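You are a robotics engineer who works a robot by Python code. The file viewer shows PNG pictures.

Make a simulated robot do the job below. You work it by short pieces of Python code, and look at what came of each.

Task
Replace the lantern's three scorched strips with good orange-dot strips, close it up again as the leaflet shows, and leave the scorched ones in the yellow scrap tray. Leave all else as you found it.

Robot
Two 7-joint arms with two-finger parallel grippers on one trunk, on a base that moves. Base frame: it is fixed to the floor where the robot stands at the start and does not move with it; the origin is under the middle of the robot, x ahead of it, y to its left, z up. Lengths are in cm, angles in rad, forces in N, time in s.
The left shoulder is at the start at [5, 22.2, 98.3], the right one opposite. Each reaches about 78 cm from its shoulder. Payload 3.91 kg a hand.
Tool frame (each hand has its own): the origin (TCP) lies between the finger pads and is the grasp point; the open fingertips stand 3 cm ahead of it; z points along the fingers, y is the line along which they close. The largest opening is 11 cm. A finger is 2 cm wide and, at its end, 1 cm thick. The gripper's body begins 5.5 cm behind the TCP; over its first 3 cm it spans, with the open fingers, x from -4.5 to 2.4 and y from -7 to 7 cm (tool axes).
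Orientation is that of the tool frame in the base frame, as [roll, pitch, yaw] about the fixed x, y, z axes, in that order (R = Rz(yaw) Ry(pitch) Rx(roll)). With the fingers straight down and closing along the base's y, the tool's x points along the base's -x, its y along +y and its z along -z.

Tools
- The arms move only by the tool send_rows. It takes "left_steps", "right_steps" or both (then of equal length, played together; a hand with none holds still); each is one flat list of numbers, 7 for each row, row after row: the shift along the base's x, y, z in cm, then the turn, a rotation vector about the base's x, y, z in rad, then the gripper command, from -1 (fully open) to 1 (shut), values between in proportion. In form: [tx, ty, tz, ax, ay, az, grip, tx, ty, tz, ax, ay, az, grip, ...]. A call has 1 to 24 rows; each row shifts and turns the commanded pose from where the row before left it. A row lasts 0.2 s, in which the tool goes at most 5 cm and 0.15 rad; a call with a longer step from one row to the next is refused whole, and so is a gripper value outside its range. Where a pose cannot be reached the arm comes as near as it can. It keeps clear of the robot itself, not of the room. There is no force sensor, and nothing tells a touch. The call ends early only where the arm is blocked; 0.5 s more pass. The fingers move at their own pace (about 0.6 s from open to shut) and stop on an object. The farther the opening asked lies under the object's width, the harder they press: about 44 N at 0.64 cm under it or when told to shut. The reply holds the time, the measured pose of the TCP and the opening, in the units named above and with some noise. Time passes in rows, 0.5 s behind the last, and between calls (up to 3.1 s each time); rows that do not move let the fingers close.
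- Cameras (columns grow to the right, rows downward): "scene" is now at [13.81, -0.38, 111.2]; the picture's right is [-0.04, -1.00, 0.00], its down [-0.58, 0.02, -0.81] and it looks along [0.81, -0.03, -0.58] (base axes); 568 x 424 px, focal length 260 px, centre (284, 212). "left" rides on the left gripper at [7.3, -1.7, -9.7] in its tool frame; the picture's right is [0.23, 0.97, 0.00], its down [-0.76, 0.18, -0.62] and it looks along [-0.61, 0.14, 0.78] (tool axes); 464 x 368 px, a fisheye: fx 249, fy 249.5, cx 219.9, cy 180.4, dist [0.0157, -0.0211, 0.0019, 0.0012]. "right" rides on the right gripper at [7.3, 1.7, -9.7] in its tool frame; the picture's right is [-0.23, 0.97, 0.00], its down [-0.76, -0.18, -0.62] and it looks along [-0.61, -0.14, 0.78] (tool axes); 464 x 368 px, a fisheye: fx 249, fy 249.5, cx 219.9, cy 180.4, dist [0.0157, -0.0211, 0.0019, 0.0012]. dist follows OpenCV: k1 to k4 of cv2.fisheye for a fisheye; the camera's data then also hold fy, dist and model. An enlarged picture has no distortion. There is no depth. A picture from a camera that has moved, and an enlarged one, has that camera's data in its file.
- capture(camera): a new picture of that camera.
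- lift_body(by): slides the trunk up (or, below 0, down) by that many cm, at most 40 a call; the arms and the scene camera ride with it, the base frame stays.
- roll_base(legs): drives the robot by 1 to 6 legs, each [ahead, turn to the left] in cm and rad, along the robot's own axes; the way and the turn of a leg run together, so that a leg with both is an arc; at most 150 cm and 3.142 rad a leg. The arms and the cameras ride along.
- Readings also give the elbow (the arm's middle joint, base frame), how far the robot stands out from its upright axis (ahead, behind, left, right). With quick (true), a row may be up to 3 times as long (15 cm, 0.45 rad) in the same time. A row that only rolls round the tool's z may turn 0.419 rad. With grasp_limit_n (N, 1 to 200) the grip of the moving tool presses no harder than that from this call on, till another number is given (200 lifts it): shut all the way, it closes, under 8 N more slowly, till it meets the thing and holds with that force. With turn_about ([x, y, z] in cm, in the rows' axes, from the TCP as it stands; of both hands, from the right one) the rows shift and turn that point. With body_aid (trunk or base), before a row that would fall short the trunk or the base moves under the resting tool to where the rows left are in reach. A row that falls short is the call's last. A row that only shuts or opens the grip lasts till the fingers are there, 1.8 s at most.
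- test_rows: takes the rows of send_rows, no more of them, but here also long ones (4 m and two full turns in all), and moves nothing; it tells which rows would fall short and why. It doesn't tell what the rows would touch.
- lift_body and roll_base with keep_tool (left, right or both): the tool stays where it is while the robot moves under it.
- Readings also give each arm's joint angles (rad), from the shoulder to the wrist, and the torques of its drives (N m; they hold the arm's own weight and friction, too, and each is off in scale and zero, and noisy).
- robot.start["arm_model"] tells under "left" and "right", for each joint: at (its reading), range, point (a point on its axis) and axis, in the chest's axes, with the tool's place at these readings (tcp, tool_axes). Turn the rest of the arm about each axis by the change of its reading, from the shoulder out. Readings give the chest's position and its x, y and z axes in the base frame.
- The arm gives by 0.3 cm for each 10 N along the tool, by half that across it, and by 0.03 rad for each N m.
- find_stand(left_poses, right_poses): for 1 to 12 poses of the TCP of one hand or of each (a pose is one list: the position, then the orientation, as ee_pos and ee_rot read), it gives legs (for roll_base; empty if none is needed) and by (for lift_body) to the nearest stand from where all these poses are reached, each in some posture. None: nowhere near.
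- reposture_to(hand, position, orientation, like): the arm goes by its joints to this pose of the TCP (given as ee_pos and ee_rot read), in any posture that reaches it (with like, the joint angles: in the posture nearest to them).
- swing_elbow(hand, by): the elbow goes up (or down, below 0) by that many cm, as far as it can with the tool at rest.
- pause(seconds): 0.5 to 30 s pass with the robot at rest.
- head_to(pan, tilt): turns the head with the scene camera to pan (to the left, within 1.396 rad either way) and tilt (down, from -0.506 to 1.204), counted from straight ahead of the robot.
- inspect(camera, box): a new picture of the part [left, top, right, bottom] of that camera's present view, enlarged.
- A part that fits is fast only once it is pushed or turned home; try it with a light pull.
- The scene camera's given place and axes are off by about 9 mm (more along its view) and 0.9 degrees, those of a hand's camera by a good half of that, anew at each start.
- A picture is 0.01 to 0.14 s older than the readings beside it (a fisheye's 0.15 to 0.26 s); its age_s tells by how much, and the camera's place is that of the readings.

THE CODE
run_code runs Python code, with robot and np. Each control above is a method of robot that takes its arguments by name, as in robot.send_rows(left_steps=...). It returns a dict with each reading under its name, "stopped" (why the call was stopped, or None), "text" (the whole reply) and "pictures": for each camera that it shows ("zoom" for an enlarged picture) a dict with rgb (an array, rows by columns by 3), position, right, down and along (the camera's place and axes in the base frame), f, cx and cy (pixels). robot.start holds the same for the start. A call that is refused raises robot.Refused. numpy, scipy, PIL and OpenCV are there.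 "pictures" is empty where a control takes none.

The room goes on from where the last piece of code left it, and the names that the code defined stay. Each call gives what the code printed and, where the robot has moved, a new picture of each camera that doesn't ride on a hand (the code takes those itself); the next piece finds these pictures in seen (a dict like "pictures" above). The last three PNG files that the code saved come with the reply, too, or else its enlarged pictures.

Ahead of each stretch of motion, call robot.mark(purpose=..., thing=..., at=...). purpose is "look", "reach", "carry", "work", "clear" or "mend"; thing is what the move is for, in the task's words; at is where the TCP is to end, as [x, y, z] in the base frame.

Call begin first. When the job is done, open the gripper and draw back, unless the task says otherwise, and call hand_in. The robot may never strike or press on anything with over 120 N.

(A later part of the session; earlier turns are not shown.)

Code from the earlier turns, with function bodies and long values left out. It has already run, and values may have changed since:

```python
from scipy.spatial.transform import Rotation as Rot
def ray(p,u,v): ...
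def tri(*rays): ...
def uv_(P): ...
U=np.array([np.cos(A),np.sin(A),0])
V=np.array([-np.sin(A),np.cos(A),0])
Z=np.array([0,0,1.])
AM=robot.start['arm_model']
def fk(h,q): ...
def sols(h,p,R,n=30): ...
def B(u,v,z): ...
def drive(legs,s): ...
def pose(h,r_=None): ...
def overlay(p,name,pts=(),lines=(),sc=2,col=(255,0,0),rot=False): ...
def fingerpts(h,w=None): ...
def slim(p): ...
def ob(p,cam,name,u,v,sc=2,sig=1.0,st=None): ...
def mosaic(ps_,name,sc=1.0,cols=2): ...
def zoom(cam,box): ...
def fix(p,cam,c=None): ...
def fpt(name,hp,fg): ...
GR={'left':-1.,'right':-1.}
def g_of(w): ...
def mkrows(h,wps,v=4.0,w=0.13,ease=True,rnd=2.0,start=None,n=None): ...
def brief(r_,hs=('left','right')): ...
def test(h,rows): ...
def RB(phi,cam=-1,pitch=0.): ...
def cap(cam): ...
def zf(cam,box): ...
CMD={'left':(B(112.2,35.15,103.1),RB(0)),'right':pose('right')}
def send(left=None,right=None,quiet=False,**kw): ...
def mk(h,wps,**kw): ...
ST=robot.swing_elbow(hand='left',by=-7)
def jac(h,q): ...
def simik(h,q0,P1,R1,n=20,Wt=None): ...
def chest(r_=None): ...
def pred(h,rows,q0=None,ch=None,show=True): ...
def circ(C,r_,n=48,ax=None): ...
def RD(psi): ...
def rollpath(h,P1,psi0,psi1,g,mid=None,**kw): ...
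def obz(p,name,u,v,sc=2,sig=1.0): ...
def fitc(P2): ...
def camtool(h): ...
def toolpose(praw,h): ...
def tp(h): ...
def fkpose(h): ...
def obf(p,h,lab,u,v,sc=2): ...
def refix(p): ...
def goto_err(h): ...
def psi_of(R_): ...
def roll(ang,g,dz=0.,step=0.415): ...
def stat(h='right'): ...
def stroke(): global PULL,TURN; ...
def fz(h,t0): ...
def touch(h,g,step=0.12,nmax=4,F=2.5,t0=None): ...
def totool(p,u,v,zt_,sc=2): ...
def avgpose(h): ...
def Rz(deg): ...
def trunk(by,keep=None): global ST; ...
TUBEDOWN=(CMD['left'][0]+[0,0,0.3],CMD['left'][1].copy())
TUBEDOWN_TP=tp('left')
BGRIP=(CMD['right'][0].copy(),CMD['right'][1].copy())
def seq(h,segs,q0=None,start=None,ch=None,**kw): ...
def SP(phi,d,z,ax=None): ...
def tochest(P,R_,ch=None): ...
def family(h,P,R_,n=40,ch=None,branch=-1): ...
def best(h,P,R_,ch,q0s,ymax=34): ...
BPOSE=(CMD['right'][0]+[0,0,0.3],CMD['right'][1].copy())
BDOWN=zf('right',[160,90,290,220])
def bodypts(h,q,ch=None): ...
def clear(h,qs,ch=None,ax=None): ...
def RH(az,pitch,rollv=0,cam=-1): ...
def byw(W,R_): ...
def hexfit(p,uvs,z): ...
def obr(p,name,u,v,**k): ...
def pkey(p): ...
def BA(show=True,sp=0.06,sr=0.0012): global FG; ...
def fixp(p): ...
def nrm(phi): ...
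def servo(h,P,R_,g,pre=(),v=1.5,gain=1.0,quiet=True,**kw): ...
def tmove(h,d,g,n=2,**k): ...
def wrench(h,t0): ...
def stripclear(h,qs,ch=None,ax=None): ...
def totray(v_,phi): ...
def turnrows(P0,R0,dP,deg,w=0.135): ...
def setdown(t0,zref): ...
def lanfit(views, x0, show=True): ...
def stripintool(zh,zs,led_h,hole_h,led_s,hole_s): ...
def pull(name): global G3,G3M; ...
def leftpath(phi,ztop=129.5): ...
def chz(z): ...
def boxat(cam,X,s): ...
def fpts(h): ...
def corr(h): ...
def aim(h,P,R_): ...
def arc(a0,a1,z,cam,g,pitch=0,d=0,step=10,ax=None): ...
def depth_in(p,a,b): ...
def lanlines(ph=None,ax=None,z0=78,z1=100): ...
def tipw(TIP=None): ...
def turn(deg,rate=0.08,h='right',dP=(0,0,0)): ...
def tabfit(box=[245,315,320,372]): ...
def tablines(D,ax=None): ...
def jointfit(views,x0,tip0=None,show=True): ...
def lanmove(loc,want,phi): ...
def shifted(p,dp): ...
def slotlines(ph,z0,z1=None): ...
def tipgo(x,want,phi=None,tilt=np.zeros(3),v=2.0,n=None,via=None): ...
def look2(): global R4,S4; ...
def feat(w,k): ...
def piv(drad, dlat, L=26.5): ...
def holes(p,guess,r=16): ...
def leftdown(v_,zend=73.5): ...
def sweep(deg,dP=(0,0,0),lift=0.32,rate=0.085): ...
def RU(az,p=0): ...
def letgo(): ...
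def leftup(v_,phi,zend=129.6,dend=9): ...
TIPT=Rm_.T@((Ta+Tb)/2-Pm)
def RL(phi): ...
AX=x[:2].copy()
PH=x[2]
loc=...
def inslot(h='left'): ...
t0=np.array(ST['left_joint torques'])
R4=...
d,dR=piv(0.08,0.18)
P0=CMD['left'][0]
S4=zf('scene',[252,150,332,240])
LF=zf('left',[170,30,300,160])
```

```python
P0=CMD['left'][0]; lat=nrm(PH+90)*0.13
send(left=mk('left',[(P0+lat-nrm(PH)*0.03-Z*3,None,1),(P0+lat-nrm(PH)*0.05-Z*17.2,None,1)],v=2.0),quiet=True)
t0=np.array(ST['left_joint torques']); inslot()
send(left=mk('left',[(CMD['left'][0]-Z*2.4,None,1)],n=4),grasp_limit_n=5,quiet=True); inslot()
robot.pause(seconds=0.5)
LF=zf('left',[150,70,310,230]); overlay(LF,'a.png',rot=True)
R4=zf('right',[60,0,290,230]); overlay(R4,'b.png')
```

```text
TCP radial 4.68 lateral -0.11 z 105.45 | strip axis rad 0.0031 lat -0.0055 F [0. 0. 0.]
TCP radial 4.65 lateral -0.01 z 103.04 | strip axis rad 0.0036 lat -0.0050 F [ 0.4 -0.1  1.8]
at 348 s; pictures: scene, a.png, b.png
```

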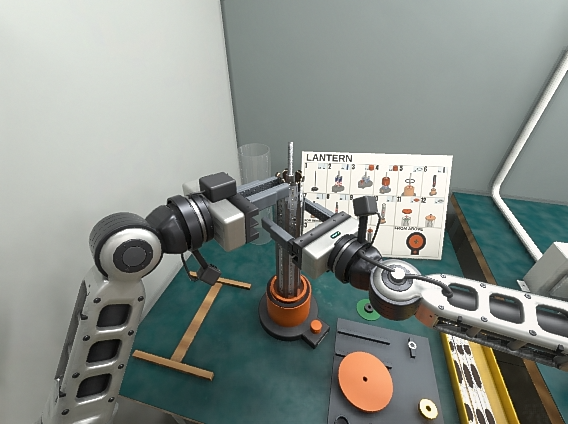

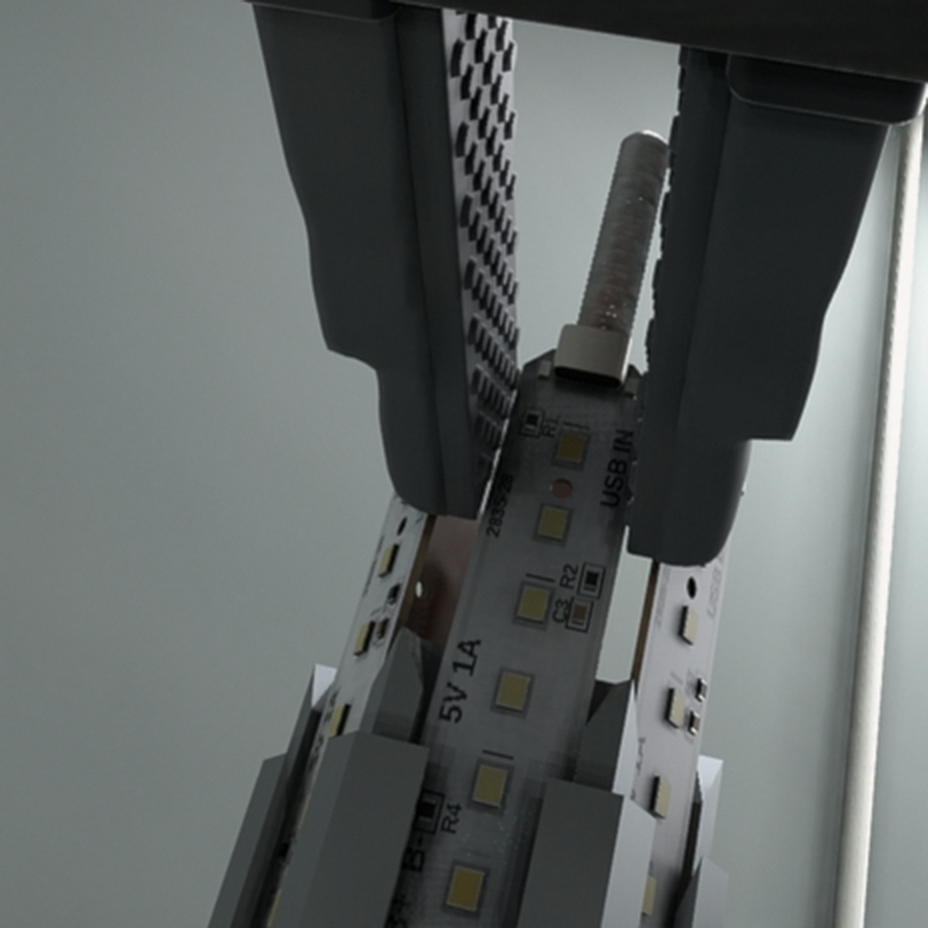

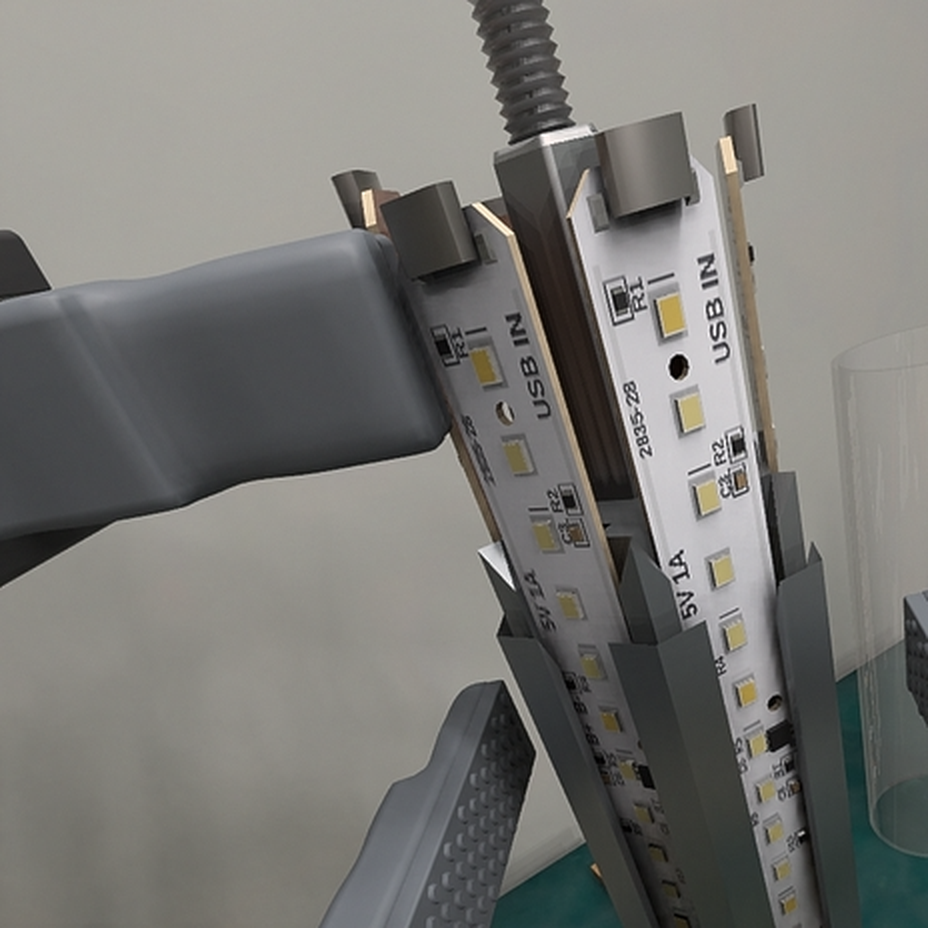

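```python
send(left=[[0,0,-0.4,0,0,0,1],[0,0,-0.35,0,0,0,1]],quiet=True); inslot()
robot.pause(seconds=0.5)
LF=zf('left',[150,70,310,230]); overlay(LF,'a.png',rot=True)
print('TUBEDOWN',uv_(TUBEDOWN[0]),uv_(TUBEDOWN_TP[0]) if isinstance(TUBEDOWN_TP,tuple) else uv_(TUBEDOWN_TP))
print('BPOSE',uv_(BPOSE[0]),psi_of(BPOSE[1]),'BDOWN',uv_(BDOWN[0]) if isinstance(BDOWN,tuple) else type(BDOWN),'BGRIP',uv_(BGRIP[0]),psi_of(BGRIP[1]))
P0=CMD['left'][0]
wl=[(P0+nrm(PH)*2.2+Z*0.1,None,g_of(2.6)),(B(89.5,29.5,101),RH(-16,3),g_of(4)),(B(97,34.5,93),RH(-2,0),g_of(9)),(B(104,34.9,88.1),RB(0),-1)]
rl=mk('left',wl,v=3.6,w=0.12); o=pred('left',rl); print(clear('left',o['qs'][2:])); print(test('left',np.vstack([rl,[[*(U*3.2),0,0,0,-1]]*3])))
for ax in ((89,19.7),(87,19.3),(85.5,19.2)):
    for zc in (120,123):
        print(ax,zc,[ (z_,round(float(np.linalg.norm(B(*ax,z_+22)-(np.r_[chest()[0][:2],zc]+chest()[1]@np.array(AM['right']['point'][1])))),1)) for z_ in (107.7,113,118)])
print(AM['right']['point'])
```

```text
TCP radial 4.66 lateral -0.10 z 102.61 | strip axis rad -0.0017 lat -0.0055 F [-4.7  0.6  2.8]
TUBEDOWN [113.5  35.   88. ] [113.52   35.092  88.087]
BPOSE [94.5   1.   69.38] 60.000000000000036 BDOWN <class 'dict'> BGRIP [ 84.649  19.446 107.6  ] 15.000000000000018
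left rows 11: q end [ 0.35  0.04  0.07  1.43  0.39 -0.22 -0.36] margin 0.12 (j4) maxdq 0.17 elbow v 32.1..38.5 z>=82.0 end [56.6 32.9 84. ] wrist v<=35.4 err 0.00
lantern 2.2 lowest 76.0 wall 10.6
every row is in reach
(89, 19.7) 120 [(107.7, 56.1), (113, 57.3), (118, 58.8)]
(89, 19.7) 123 [(107.7, 55.7), (113, 56.6), (118, 57.8)]
(87, 19.3) 120 [(107.7, 54.3), (113, 55.5), (118, 57.1)]
(87, 19.3) 123 [(107.7, 53.9), (113, 54.8), (118, 56.1)]
(85.5, 19.2) 120 [(107.7, 53.1), (113, 54.3), (118, 55.9)]
(85.5, 19.2) 123 [(107.7, 52.6), (113, 53.6), (118, 54.9)]
[[5.0, -15.78, 0.0], [5.0, -22.22, 0.0], [11.18, -28.59, -1.05], [26.95, -42.24, -2.65], [31.18, -34.89, 1.48], [36.17, -17.88, 9.81], [36.17, -17.88, 4.31]]
at 350 s; pictures: scene, a.png
```

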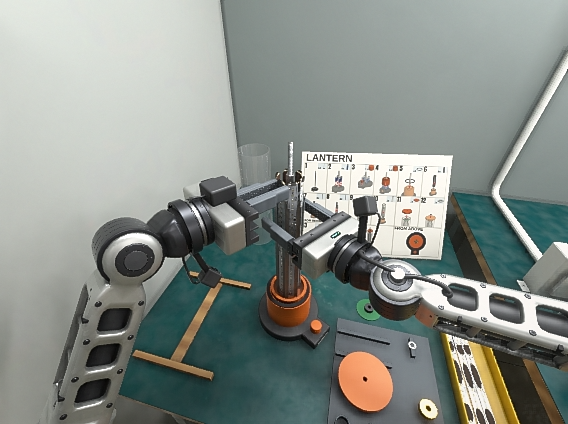

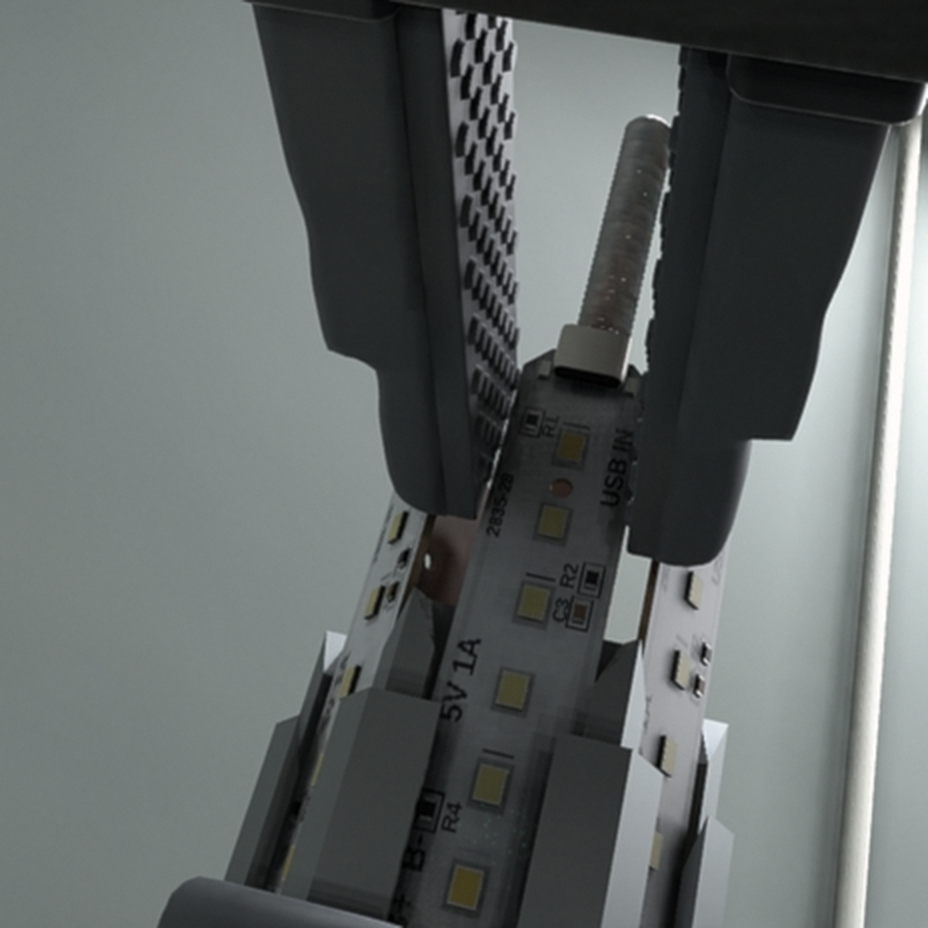

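```python
robot.mark(purpose='clear',thing='good strip in its slot',at=list(P0+nrm(PH)*2.2))
send(left=[[*(Z*0.2),0,0,0,g_of(2.1)],[0,0,0,0,0,0,g_of(2.1)]],quiet=True)
robot.mark(purpose='reach',thing='clear tube; lantern core',at=list(B(104,34.9,88.1)))
rl=mk('left',wl,v=3.4,w=0.12)
Pg=SP(PH+150,0,95)+V*0.25+Z*0.1+U*0.03
wr_=arc(PH+90,PH+150,95.1,1,g_of(7.5),d=0.0); wr_[-1]=(Pg,wr_[-1][1],g_of(6.6))
rr=mk('right',wr_,w=0.11); print(test('right',rr)); rr=np.vstack([np.tile([0,0,0,0,0,0,GR['right']],(3,1)),rr])
send(left=rl,right=rr)
S4=zf('scene',[255,135,345,210]); overlay(S4,'b.png',[SP(PH+60*k,2.16,104.15) for k in range(6)]+fpts('right'))
RC=cap('right'); overlay(RC,'c.png')
LC=cap('left'); overlay(LC,'a.png',[],[circ(B(114.1,35.1,z),4.33) for z in (88,96.9)],rot=True)
```

```text
every row is in reach
t 354.1 stopped None
 left uvz [104.058  35.118  87.96 ] z-axis [1.    0.005 0.004] x-axis [ 0.004 -0.003 -1.   ] w 10.80 q [ 0.35  0.05  0.07  1.42  0.36 -0.22 -0.33] tq [11.2   0.55  1.48  6.    0.06  0.76  0.16] elbow [56.4 32.9 83.7]
 right uvz [89.091 19.729 94.97 ] z-axis [-0.428  0.904 -0.002] x-axis [-0.006 -0.     1.   ] w 6.61 q [ 1.13 -0.04 -1.02  0.56 -0.69  1.5  -1.68] tq [ 9.86 -1.98  4.75  4.3   0.88  0.04 -0.03] elbow [71.9 -9.9 99.4]
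  meas-cmd left [ 0.058  0.218 -0.14 ] [-3.239 -3.537  5.   ]
  meas-cmd right [ 0.048 -0.224 -0.13 ] [ 0.352 -5.786 -0.316]
at 354 s; pictures: scene, b.png, c.png, a.png
```

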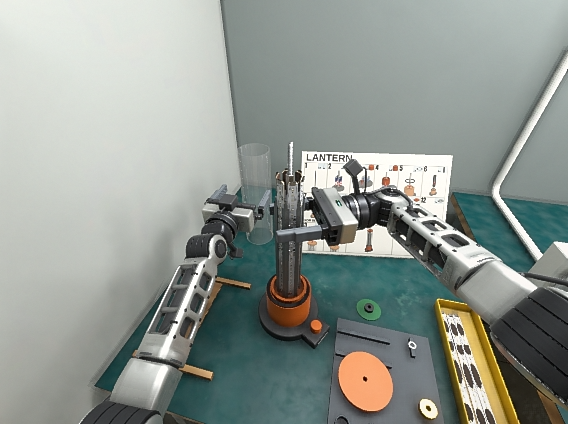

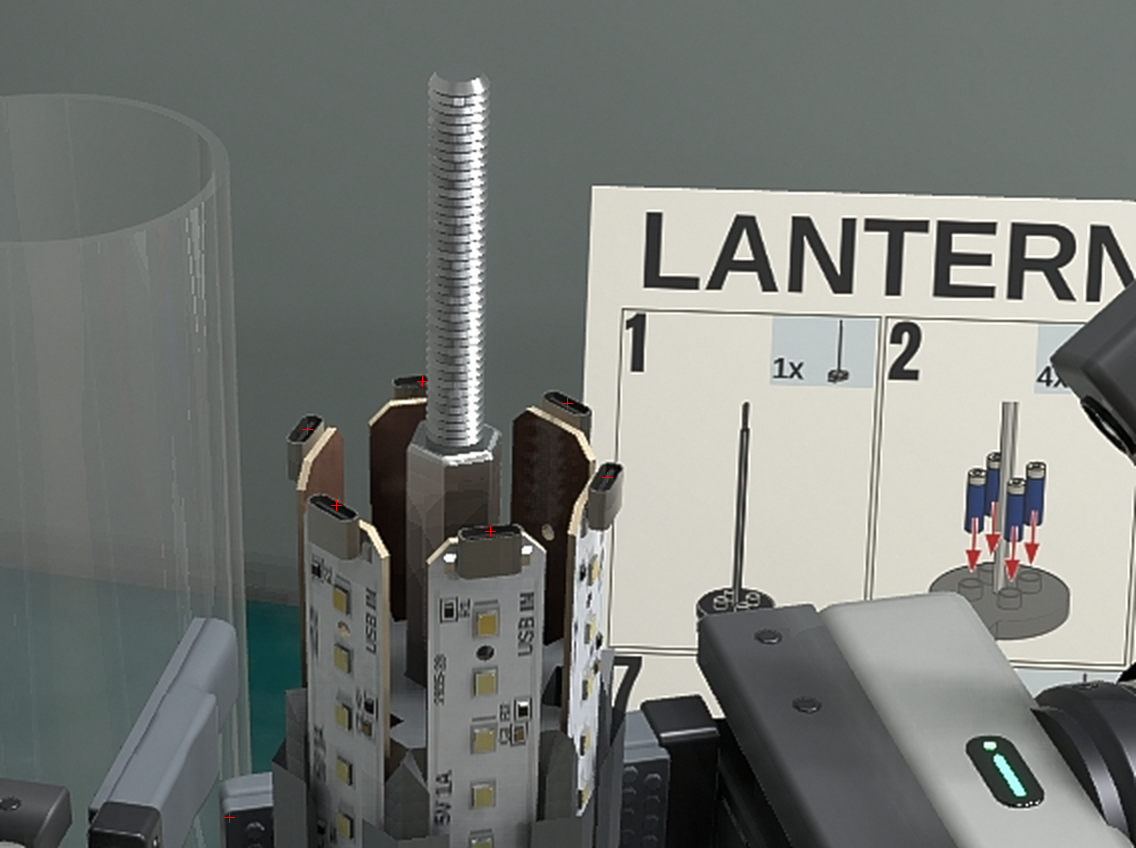

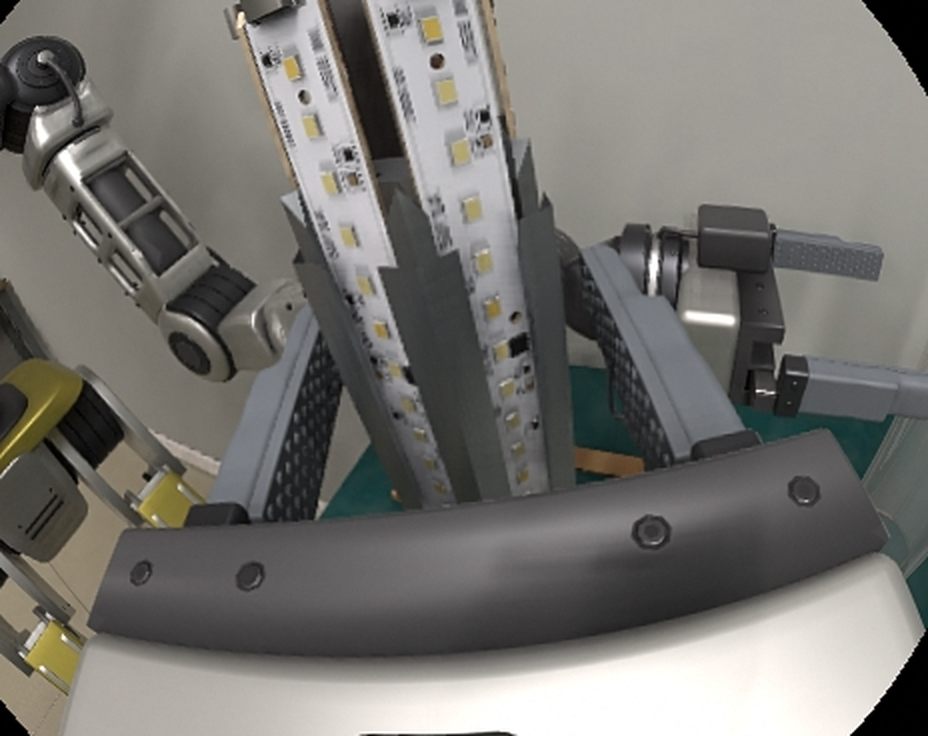

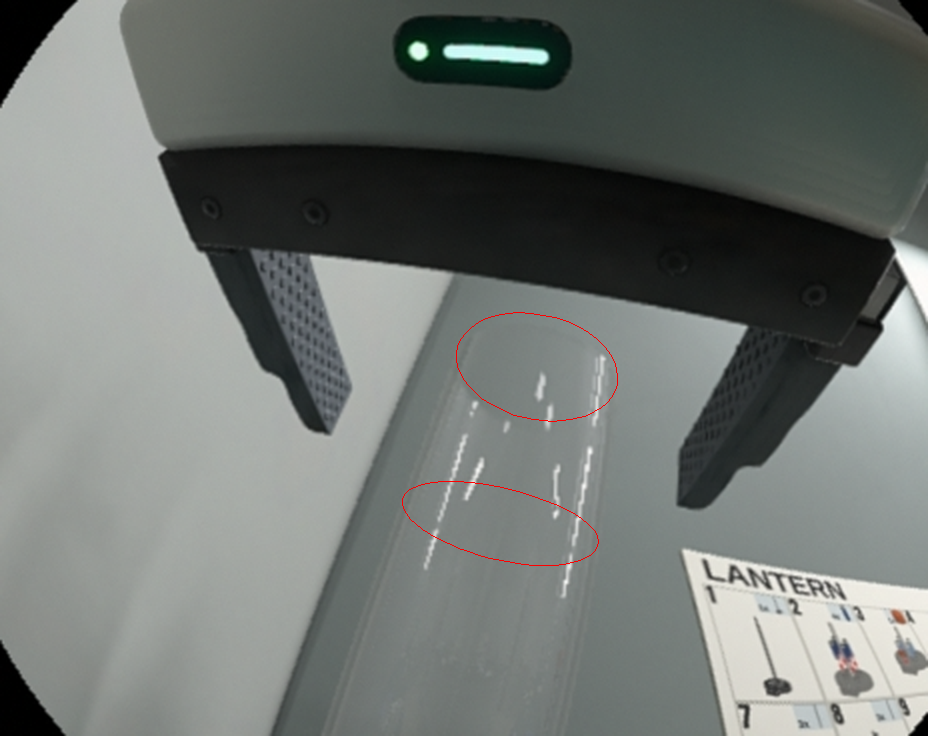

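```python
robot.mark(purpose='work',thing='turn the lantern on the bench',at=list(CMD['right'][0]-U*3.6-V*0.5))
send(right=[[0,0,0,0,0,0,1]],grasp_limit_n=200,quiet=True); print('w',ST['right_grip_width'])
rr=sweep(-109,dP=-U*3.6-V*0.5,lift=0.34); o=pred('right',rr); print(test('right',rr))
rl=mk('left',[(B(113.5,34.92,88.12),RB(0),-1)],v=2.0)
send(left=rl,right=rr)
S4=zf('scene',[235,135,345,217]); overlay(S4,'b.png',[SP(PH-108+60*k,2.16,104.15,(85.45,19.2)) for k in range(6)]+[B(85.45,19.2,109.47)])
RC=cap('right'); overlay(RC,'c.png')
```

```text
w 4.69
right rows 25: q end [ 1.05  0.01 -1.66  1.74 -0.53 -1.65 -1.58] margin 0.36 (j6) maxdq 0.22 elbow v -24.3..-10.9 z>=93.3 end [ 70.3 -11.3  96.2] wrist v<=17.3 err 0.00
every row is in reach
t 360.8 stopped None
 left uvz [113.515  35.084  87.88 ] z-axis [1.    0.005 0.004] x-axis [ 0.004 -0.005 -1.   ] w 10.80 q [ 0.74  0.13 -0.13  0.82  0.46  0.03 -0.27] tq [14.8   0.64  2.05  6.   -0.01  0.77  0.21] elbow [65.6 34.7 90.4]
 right uvz [85.32  19.277 95.05 ] z-axis [ 0.991  0.134 -0.007] x-axis [0.007 0.001 1.   ] w 4.69 q [ 1.05  0.02 -1.67  1.76 -0.52 -1.63 -1.57] tq [ 9.53 -4.5  11.57  3.85 -2.39 -0.88 -0.53] elbow [ 70.5 -11.7  96. ]
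  meas-cmd left [ 0.015  0.164 -0.24 ] [-5.144 -4.442  5.   ]
  meas-cmd right [-0.124 -0.176 -0.39 ] [-1.394  6.652 22.908]
at 361 s; pictures: scene, b.png, c.png
```

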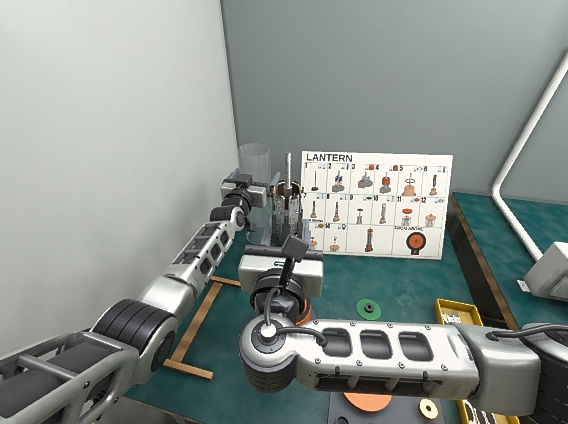

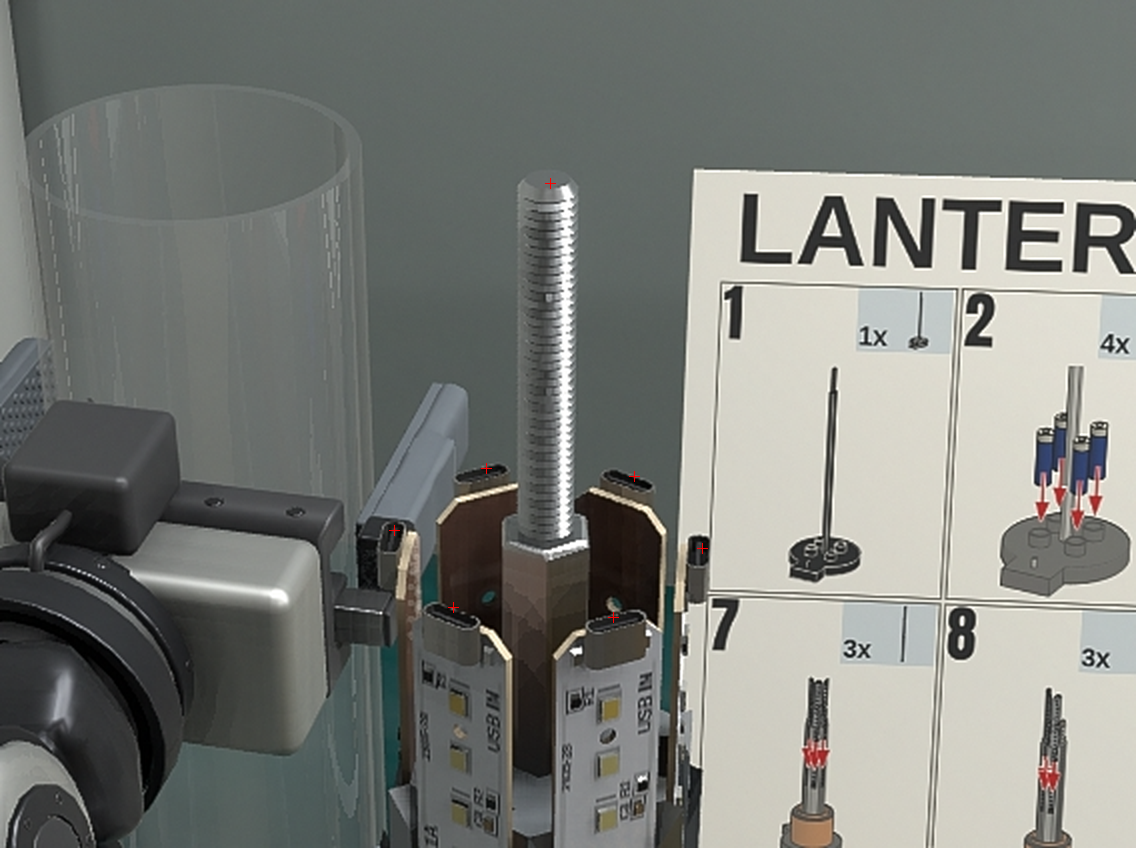

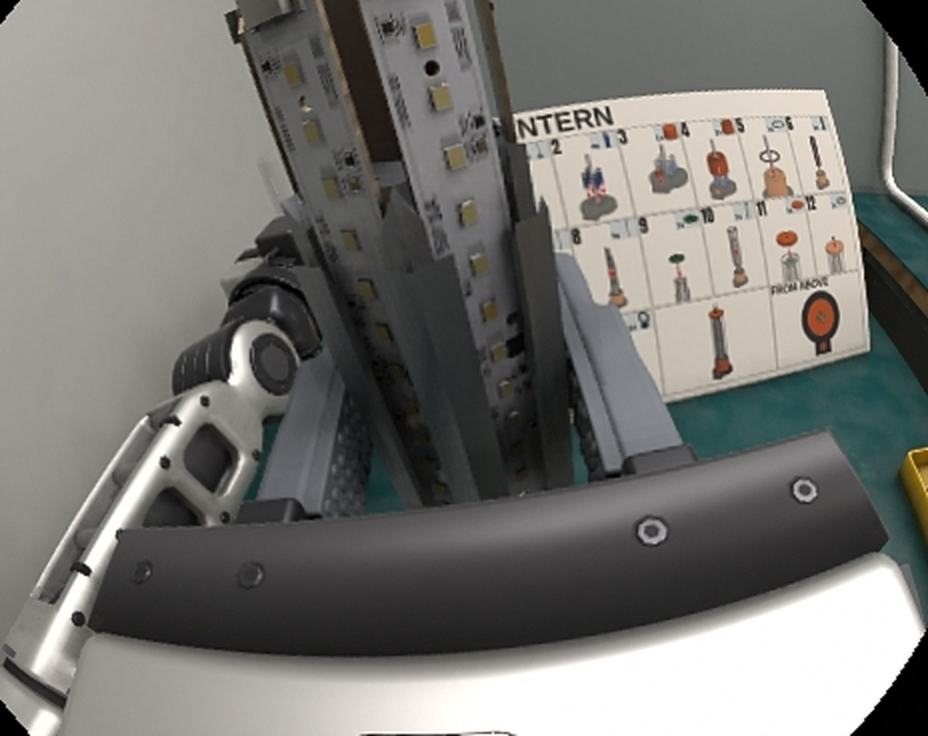

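```python
AX=np.array([85.35,19.25]); 
r0=np.array([[0,0,-0.17,0,0,0.03,1],[0,0,-0.17,0,0,0.06,1],[0,0,0,0,0,0.06,1],[0,0,0,0,0,0,1],[0,0,0,0,0,0,g_of(5.2)],[0,0,0,0,0,0,g_of(6.5)],[0,0,0,0,0,0,g_of(7)]])
robot.mark(purpose='work',thing='centre the core on its rod',at=list(CMD['right'][0]-Z*0.34))
send(right=r0,quiet=True)
S4=zf('scene',[255,150,325,225]); overlay(S4,'b.png')
w5=[(SP(22,6.8,95),RU(22,3),g_of(6.5)),(B(86,6,91),RU(40,42),g_of(5)),(B(94.5,1.15,79),RD(60),g_of(3.6)),(B(94.5,1.2,73.5),None,None)]
rr=mk('right',w5,v=4,w=0.14); o=pred('right',rr); print(clear('right',o['qs'][2:])); print(np.round(o['qs'][::2],2)); print(test('right',np.vstack([rr,[[0,0,-2,0,0,0,0]]*2])))
print([round(float(np.hypot(*(uv_(chest()[0]+chest()[1]@fk('right',q)[0])[:2]-AX))),1) for q in o['qs']])
```

```text
right rows 17: q end [ 1.36  0.12 -1.93  0.82  1.67 -1.15 -3.47] margin -0.47 (j7) maxdq 0.27 elbow v -30.6..-14.7 z>=96.6 end [ 73.4 -14.7 104.2] wrist v<=13.2 err 0.00
lantern -0.5 lowest 68.9 wall 33.6
[[ 1.07  0.14 -1.7   1.91 -0.51 -1.51 -1.56]
 [ 1.09  0.3  -1.73  2.16 -0.41 -1.48 -1.62]
 [ 1.21  0.51 -1.67  2.22 -0.03 -1.23 -1.72]
 [ 1.38  0.66 -1.69  2.15  0.42 -0.96 -1.93]
 [ 1.54  0.66 -1.8   1.97  0.91 -0.81 -2.3 ]
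 [ 1.59  0.54 -1.88  1.72  1.3  -0.85 -2.71]
 [ 1.55  0.39 -1.9   1.39  1.56 -1.02 -3.08]
 [ 1.46  0.18 -1.91  0.96  1.69 -1.22 -3.41]
 [ 1.36  0.12 -1.93  0.82  1.67 -1.15 -3.47]]
right hand would fall short: row 13, 14, 15, 19 (row 13: joint 7 at its end (1 is at the shoulder); short by 1.0 cm and 0.052 rad; another posture of the arm reaches the last pose; with body_aid the robot looks for a place from which the rows are in reach)
[1.8, 5.5, 6.7, 7.1, 8.2, 9.6, 11.3, 13.2, 14.1, 15.0, 15.9, 17.0, 18.1, 19.2, 20.3, 20.2, 20.2]
at 363 s; pictures: scene, b.png
```

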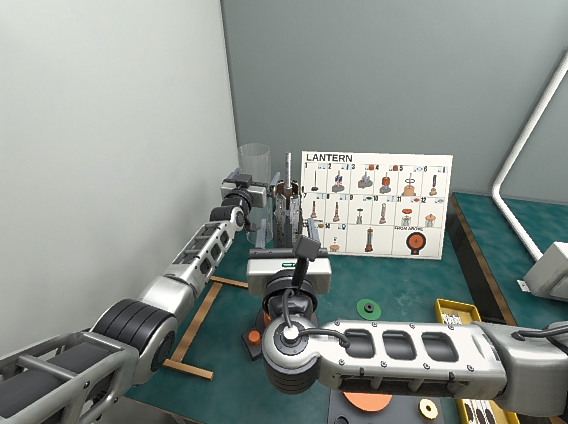

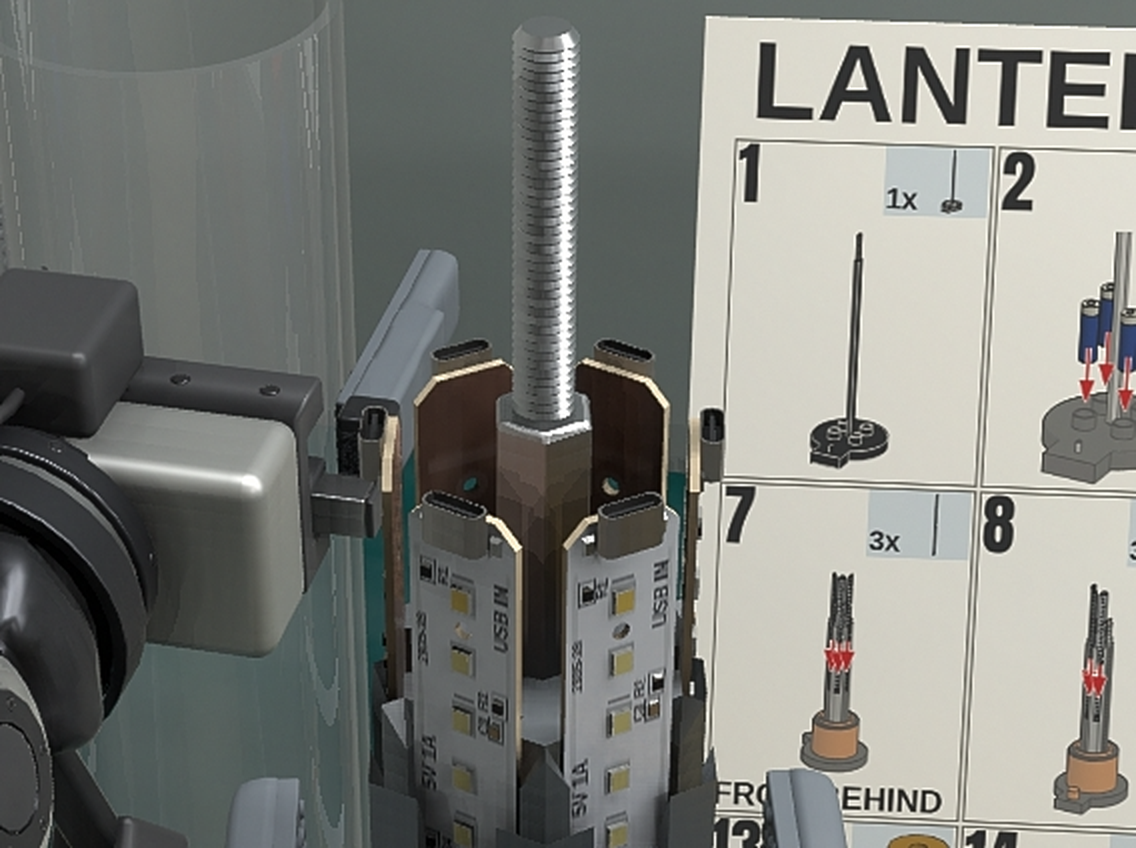

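```python
w5=[(SP(20,7.0,95),RU(20,3),g_of(6.5)),(B(85.5,5.5,91),RH(20,45,55,1),g_of(5)),(B(94.5,1.15,78.5),RD(245),g_of(3.6)),(B(94.5,1.2,73.5),RD(240),None)]
rr=mk('right',w5,v=4,w=0.145); o=pred('right',rr); print(clear('right',o['qs'][2:])); tr_=test('right',np.vstack([rr,[[0,0,-2,0,0,0,0]]*2])); print(tr_)
print([clear('right',[q]) for q in o['qs'][1:12:2]])
if tr_.startswith('every'):
    robot.mark(purpose='reach',thing='clear tube',at=list(CMD['left'][0]))
    send(left=[[0,0,0,0,0,0,1]],grasp_limit_n=35,quiet=True); print('left w',ST['left_grip_width'])
    robot.mark(purpose='reach',thing='green board',at=list(B(94.5,1,69.5)))
    send(right=rr)
```

```text
right rows 24: q end [ 0.89 -0.01 -0.69  0.83  0.51 -1.59 -0.56] margin 0.24 (j6) maxdq 0.16 elbow v -24.8..-11.6 z>=92.1 end [ 68.6 -11.6  93.7] wrist v<=13.4 err 0.00
lantern -0.3 lowest 68.9 wall 32.3
every row is in reach
['lantern -1.6 lowest 89.3 wall 31.0', 'lantern 0.2 lowest 89.3 wall 33.4', 'lantern 2.4 lowest 88.5 wall 35.8', 'lantern 3.5 lowest 88.1 wall 38.7', 'lantern 4.0 lowest 87.9 wall 42.0', 'lantern 5.1 lowest 85.9 wall 44.0']
left w 8.64
t 369.0 stopped None
 right uvz [94.513  1.097 73.25 ] z-axis [-0.005  0.004 -1.   ] x-axis [-0.495 -0.869 -0.001] w 3.60 q [ 0.9  -0.01 -0.7   0.81  0.52 -1.58 -0.56] tq [ 8.94 -1.89  3.06  5.2   0.04 -0.03 -0.04] elbow [ 68.6 -11.5  93.9]
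  meas-cmd right [ 0.013 -0.103 -0.25 ] [4.148 5.221 5.398]
at 369 s; pictures: scene
```

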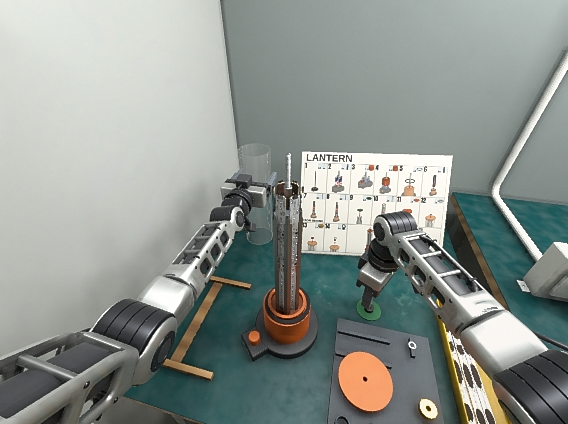

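```python
HUB=B(94.5,1,67.1)
R4=zf('right',boxat('right',HUB,130)); overlay(R4,'a.png',[HUB],[circ(HUB,1.1)],rot=True)
S4=zf('scene',boxat('scene',HUB+Z*2,60)); overlay(S4,'b.png',[HUB]+fpts('right'),[circ(HUB,1.1)])
print(BDOWN.keys() if isinstance(BDOWN,dict) else '')
```

```text
dict_keys(['position', 'right', 'down', 'along', 'f', 'cx', 'cy', 'age_s', 'rgb', 'fixed', 'raw', 'cam'])
at 369 s; pictures: a.png, b.png
```

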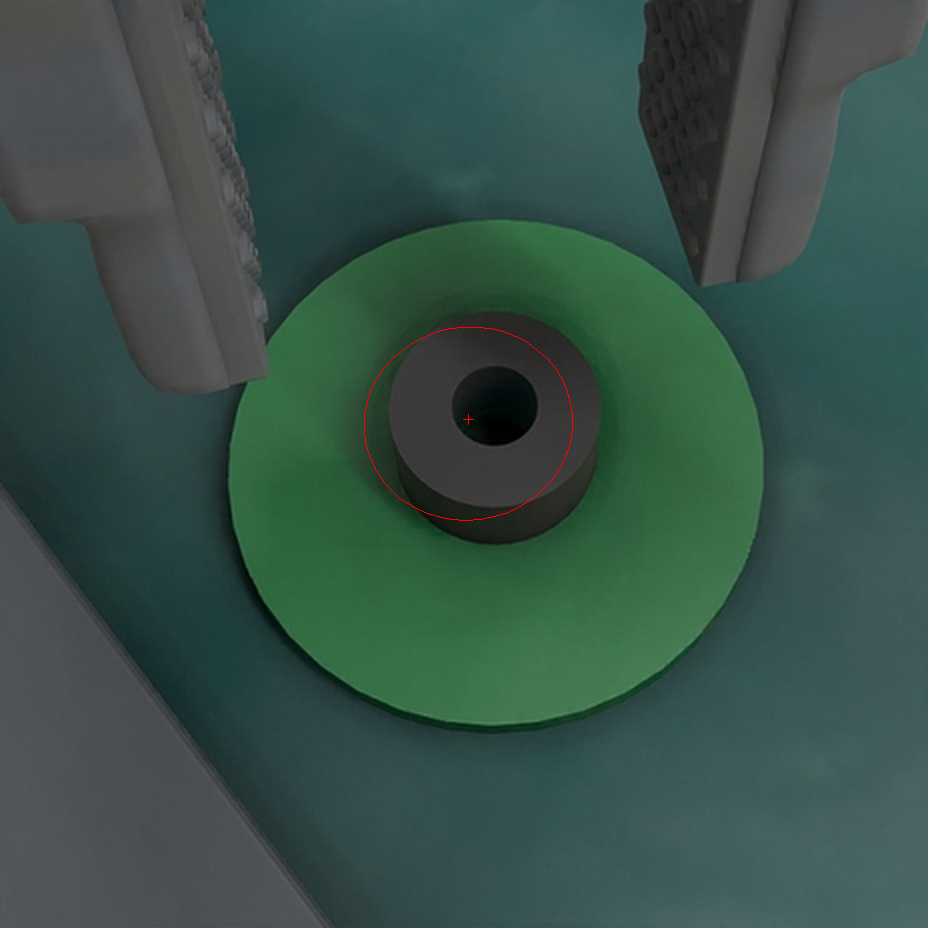

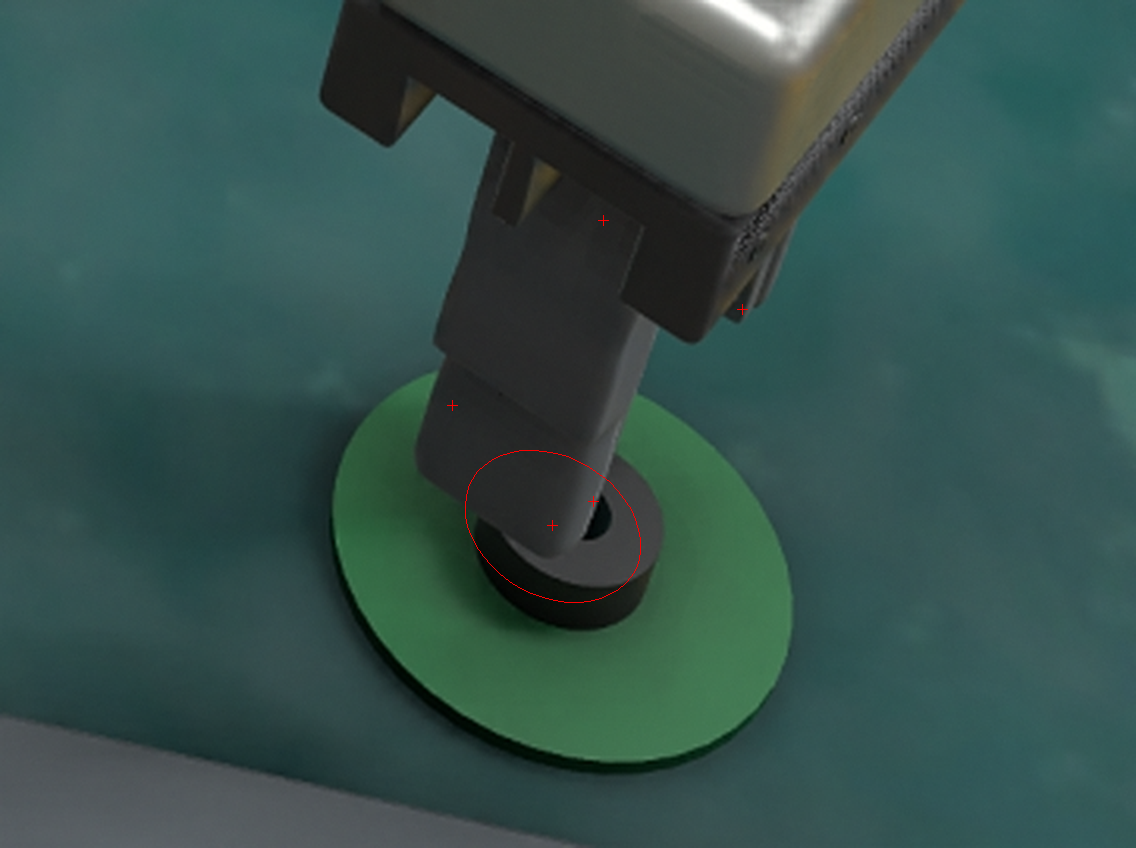

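```python
X,e=tri(ray(R4,(928-495)/2,(928-406)/2),ray(S4,576/2,509/2)); print(uv_(X),e)
Pm,Rm_=corr('right'); print(Rm_.T@(X-Pm), totool(R4,928-495,928-406,Pm[2]-67.2))
Ht=0.5*(Rm_.T@(X-Pm))+0.5*totool(R4,928-495,928-406,Pm[2]-67.2)
d=Rm_@(Ht-np.array([0,0,2.2])); print(uv_(d))
dR=RD(240)@Rm_.T
send(right=mk('right',[(CMD['right'][0]+d,dR@CMD['right'][1],g_of(3.3))],n=4),quiet=True)
t0=np.array(ST['right_joint torques'])
send(right=[[0,0,0,0,0,0,1]],grasp_limit_n=25,quiet=True); print(ST['right_grip_width']); stat('right')
BH=zf('right',[170,100,290,220]); overlay(BH,'a.png',fpts('right'),rot=True)
```

```text
[94.674  0.785 67.38 ] [0.06, 0.06]
[ 0.239 -0.202  5.984] [ 0.113 -0.215  6.166]
[ 0.08  -0.241 -3.876]
1.97
[94.668  0.806 69.587] cmd [94.58   0.959 69.624] psi -119.7 -120.3 tq [9.26, -2.7, 2.86, 5.1, 0.06, 0.01, -0.12] w 1.97 q7 -0.611
at 371 s; pictures: scene, a.png
```

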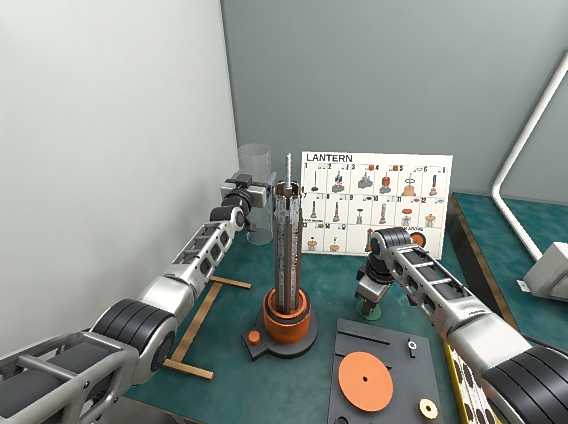

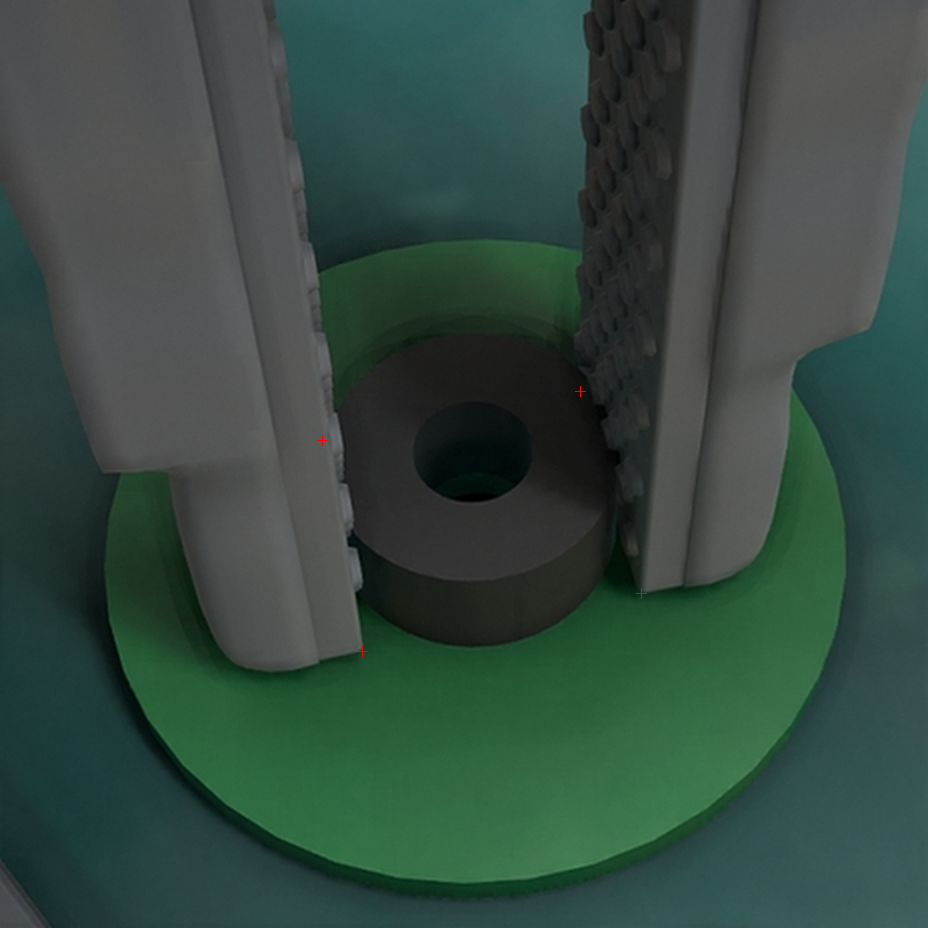

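```python
HT=totool(BH,928-473,928-452,2.2); print('hole in tool',HT,'hub dia',np.linalg.norm(totool(BH,928-337,928-470,2.2)-totool(BH,928-607,928-450,2.2)),'hole dia',np.linalg.norm(totool(BH,928-414,928-452,2.2)-totool(BH,928-532,928-452,2.2)))
TUBE0=zf('left',[100,0,400,300])
robot.mark(purpose='carry',thing='green board onto the lantern',at=list(B(*AX,107.7)))
trunk(9.6)
print(brief(ST))
w6=[(B(92,5,105),RD(220),1),(B(88.5,12,117.3),RD(203),1),(B(AX[0],AX[1]+0.2,117.3),RD(195),1)]
rr=mk('right',w6,v=4,w=0.12); o=pred('right',rr); print(clear('right',o['qs'][:-3]),o['qs'][:,5].min()); print(test('right',np.vstack([rr,[[0,0,-3,0,0,0,1]]*3])))
```

```text
hole in tool [-0.128 -0.015  2.2  ] hub dia 2.045165393869237 hole dia 0.8949979471595195
trunk 9.319999999999993 None
t 373.2 stopped None
 left uvz [113.487  35.211  97.48 ] z-axis [1.    0.003 0.002] x-axis [ 0.002 -0.002 -1.   ] w 8.63 q [ 0.74  0.13 -0.13  0.82  0.47  0.03 -0.29] tq [16.75 -0.07  2.54  7.38 -0.11  1.16  0.14] elbow [ 66.   34.8 100. ]
 right uvz [94.747  0.76  78.98 ] z-axis [-0.004 -0.004 -1.   ] x-axis [-0.493 -0.87   0.005] w 1.97 q [ 0.9  -0.04 -0.71  0.64  0.52 -1.44 -0.61] tq [ 9.78 -1.95  2.69  5.47  0.13 -0.11 -0.02] elbow [ 68.6 -10.3 103.4]
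right rows 14: q end [ 1.42 -0.51 -0.41  0.91  0.45 -2.28  0.6 ] margin -0.33 (j6) maxdq 0.15 elbow v -12.1..2.1 z>=103.0 end [ 70.1   2.1 118.4] wrist v<=19.1 err 0.00
lantern 3.7 lowest 76.2 wall 35.0 -2.337057393135623
every row is in reach
at 373 s; pictures: scene, 947_zoom.png
```

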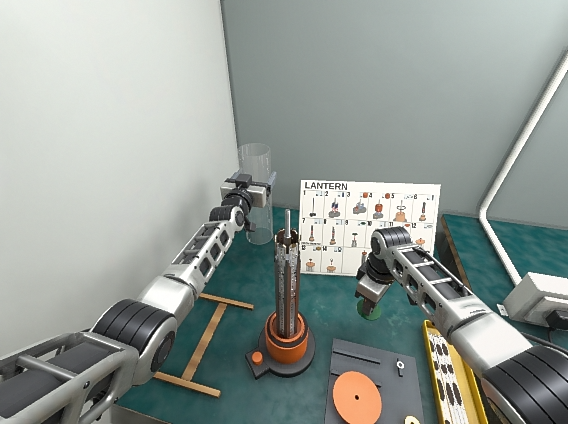

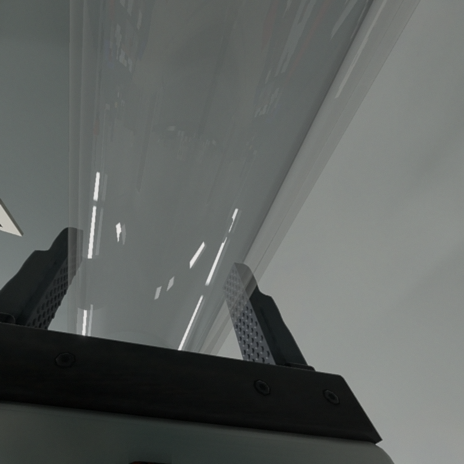

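```python
rng=np.random.default_rng(2); out=[]
for it in range(60):
    u1,v1,z1,p1=rng.uniform([72,-16,85,170],[95,5,112,260]); u2,v2,p2=rng.uniform([72,-10,170],[92,12,230]); pt1=rng.uniform(45,90)
    R1_=Rot.from_rotvec(nrm(120)*np.radians(90-pt1)).as_matrix()@RD(p1) if it%2 else RD(p1)
    w=[(B(u1,v1,z1),R1_,1),(B(u2,v2,117),RD(p2),1),(B(AX[0],AX[1],117.3),RD(195),1)]
    rr=mk('right',w,v=5,w=0.2); o=pred('right',rr,show=False)
    out.append((o['margin'],len(rr),o['el'][-1,2],o['q'][5],it%2*(90-pt1),np.round([u1,v1,z1,p1,u2,v2,p2]).tolist()))
out.sort(reverse=True)
for a in out[:8]: print(np.round(a[:5],2),a[5])
```

```text
[ -0.39  12.   118.22  -2.29   0.  ] [85.0, 2.0, 90.0, 238.0, 89.0, 8.0, 215.0]
[ -0.43  15.   118.43  -2.28  20.02] [89.0, -4.0, 102.0, 216.0, 91.0, -5.0, 211.0]
[ -0.45  15.   118.31  -2.29   0.  ] [90.0, -7.0, 111.0, 224.0, 91.0, -9.0, 223.0]
[ -0.47  15.   118.14  -2.3    0.  ] [84.0, -2.0, 98.0, 252.0, 87.0, 9.0, 177.0]
[ -0.48  14.   118.39  -2.28   0.  ] [93.0, -11.0, 89.0, 205.0, 83.0, 11.0, 213.0]
[ -0.48  17.   118.78  -2.26  26.14] [78.0, -13.0, 90.0, 198.0, 88.0, 0.0, 187.0]
[ -0.49  15.   118.46  -2.28  30.31] [87.0, 2.0, 103.0, 190.0, 88.0, -2.0, 223.0]
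[ -0.5   14.   118.51  -2.28  41.26] [91.0, -8.0, 90.0, 217.0, 84.0, 8.0, 210.0]
at 373 s; pictures: none, as the robot has not moved
```

```python
print('over rod'); family('right',B(*AX,117.3),RD(195),n=60)
print('on rod'); family('right',B(*AX,108),RD(195),n=40)
print('now'); family('right',CMD['right'][0],CMD['right'][1],n=40)
print('mid'); family('right',B(86,2,100),RD(215),n=40)
```

```text
over rod
   [ 1.7  -0.25 -1.1   0.91  1.39 -1.99  0.89] elbow [ 33.1 -13.1   4.4] m 0.02
   [ 1.88 -0.2  -1.45  0.91  1.78 -1.8   0.88] elbow [ 32.4 -14.4   8.9] m 0.20
on rod
   [ 1.38 -0.24 -1.01  1.07  1.08 -1.99  0.89] elbow [ 33.2 -13.4  -4.3] m 0.02
   [ 1.71 -0.14 -1.55  1.07  1.69 -1.64  0.95] elbow [ 33.9 -16.    4.2] m 0.26
now
   [ 0.81 -0.2  -0.2   0.69  0.01 -1.51 -0.76] elbow [ 27.4 -15.9 -18.7] m 0.20
   [ 0.86 -0.08 -0.57  0.69  0.37 -1.49 -0.63] elbow [ 28.5 -18.8 -18.1] m 0.32
   [ 0.82 -0.38  0.33  0.69 -0.5  -1.47 -0.94] elbow [ 26.6 -11.7 -17.6] m 0.02
   [ 0.89 -0.04 -0.7   0.69  0.5  -1.47 -0.58] elbow [ 29.  -19.8 -17.6] m 0.36
   [ 1.    0.05 -1.13  0.69  0.91 -1.37 -0.46] elbow [ 30.6 -21.9 -15.3] m 0.45
   [ 1.28  0.06 -1.97  0.69  1.7  -1.09 -0.38] elbow [ 33.4 -22.1  -9.2] m 0.46
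mid
   [ 1.09  0.29 -0.96  1.58  1.07 -1.99  0.43] elbow [ 31.3 -29.1 -12.3] m 0.02
   [ 1.44  0.42 -1.44  1.58  1.45 -1.65  0.54] elbow [ 32.8 -32.4  -3.5] m 0.36
   [ 1.66  0.41 -1.74  1.58  1.65 -1.43  0.54] elbow [ 33.  -32.3   2.2] m 0.57
   [ 1.93  0.32 -2.11  1.58  1.93 -1.17  0.48] elbow [ 32.4 -29.9   9. ] m 0.46
at 373 s; pictures: none, as the robot has not moved
```

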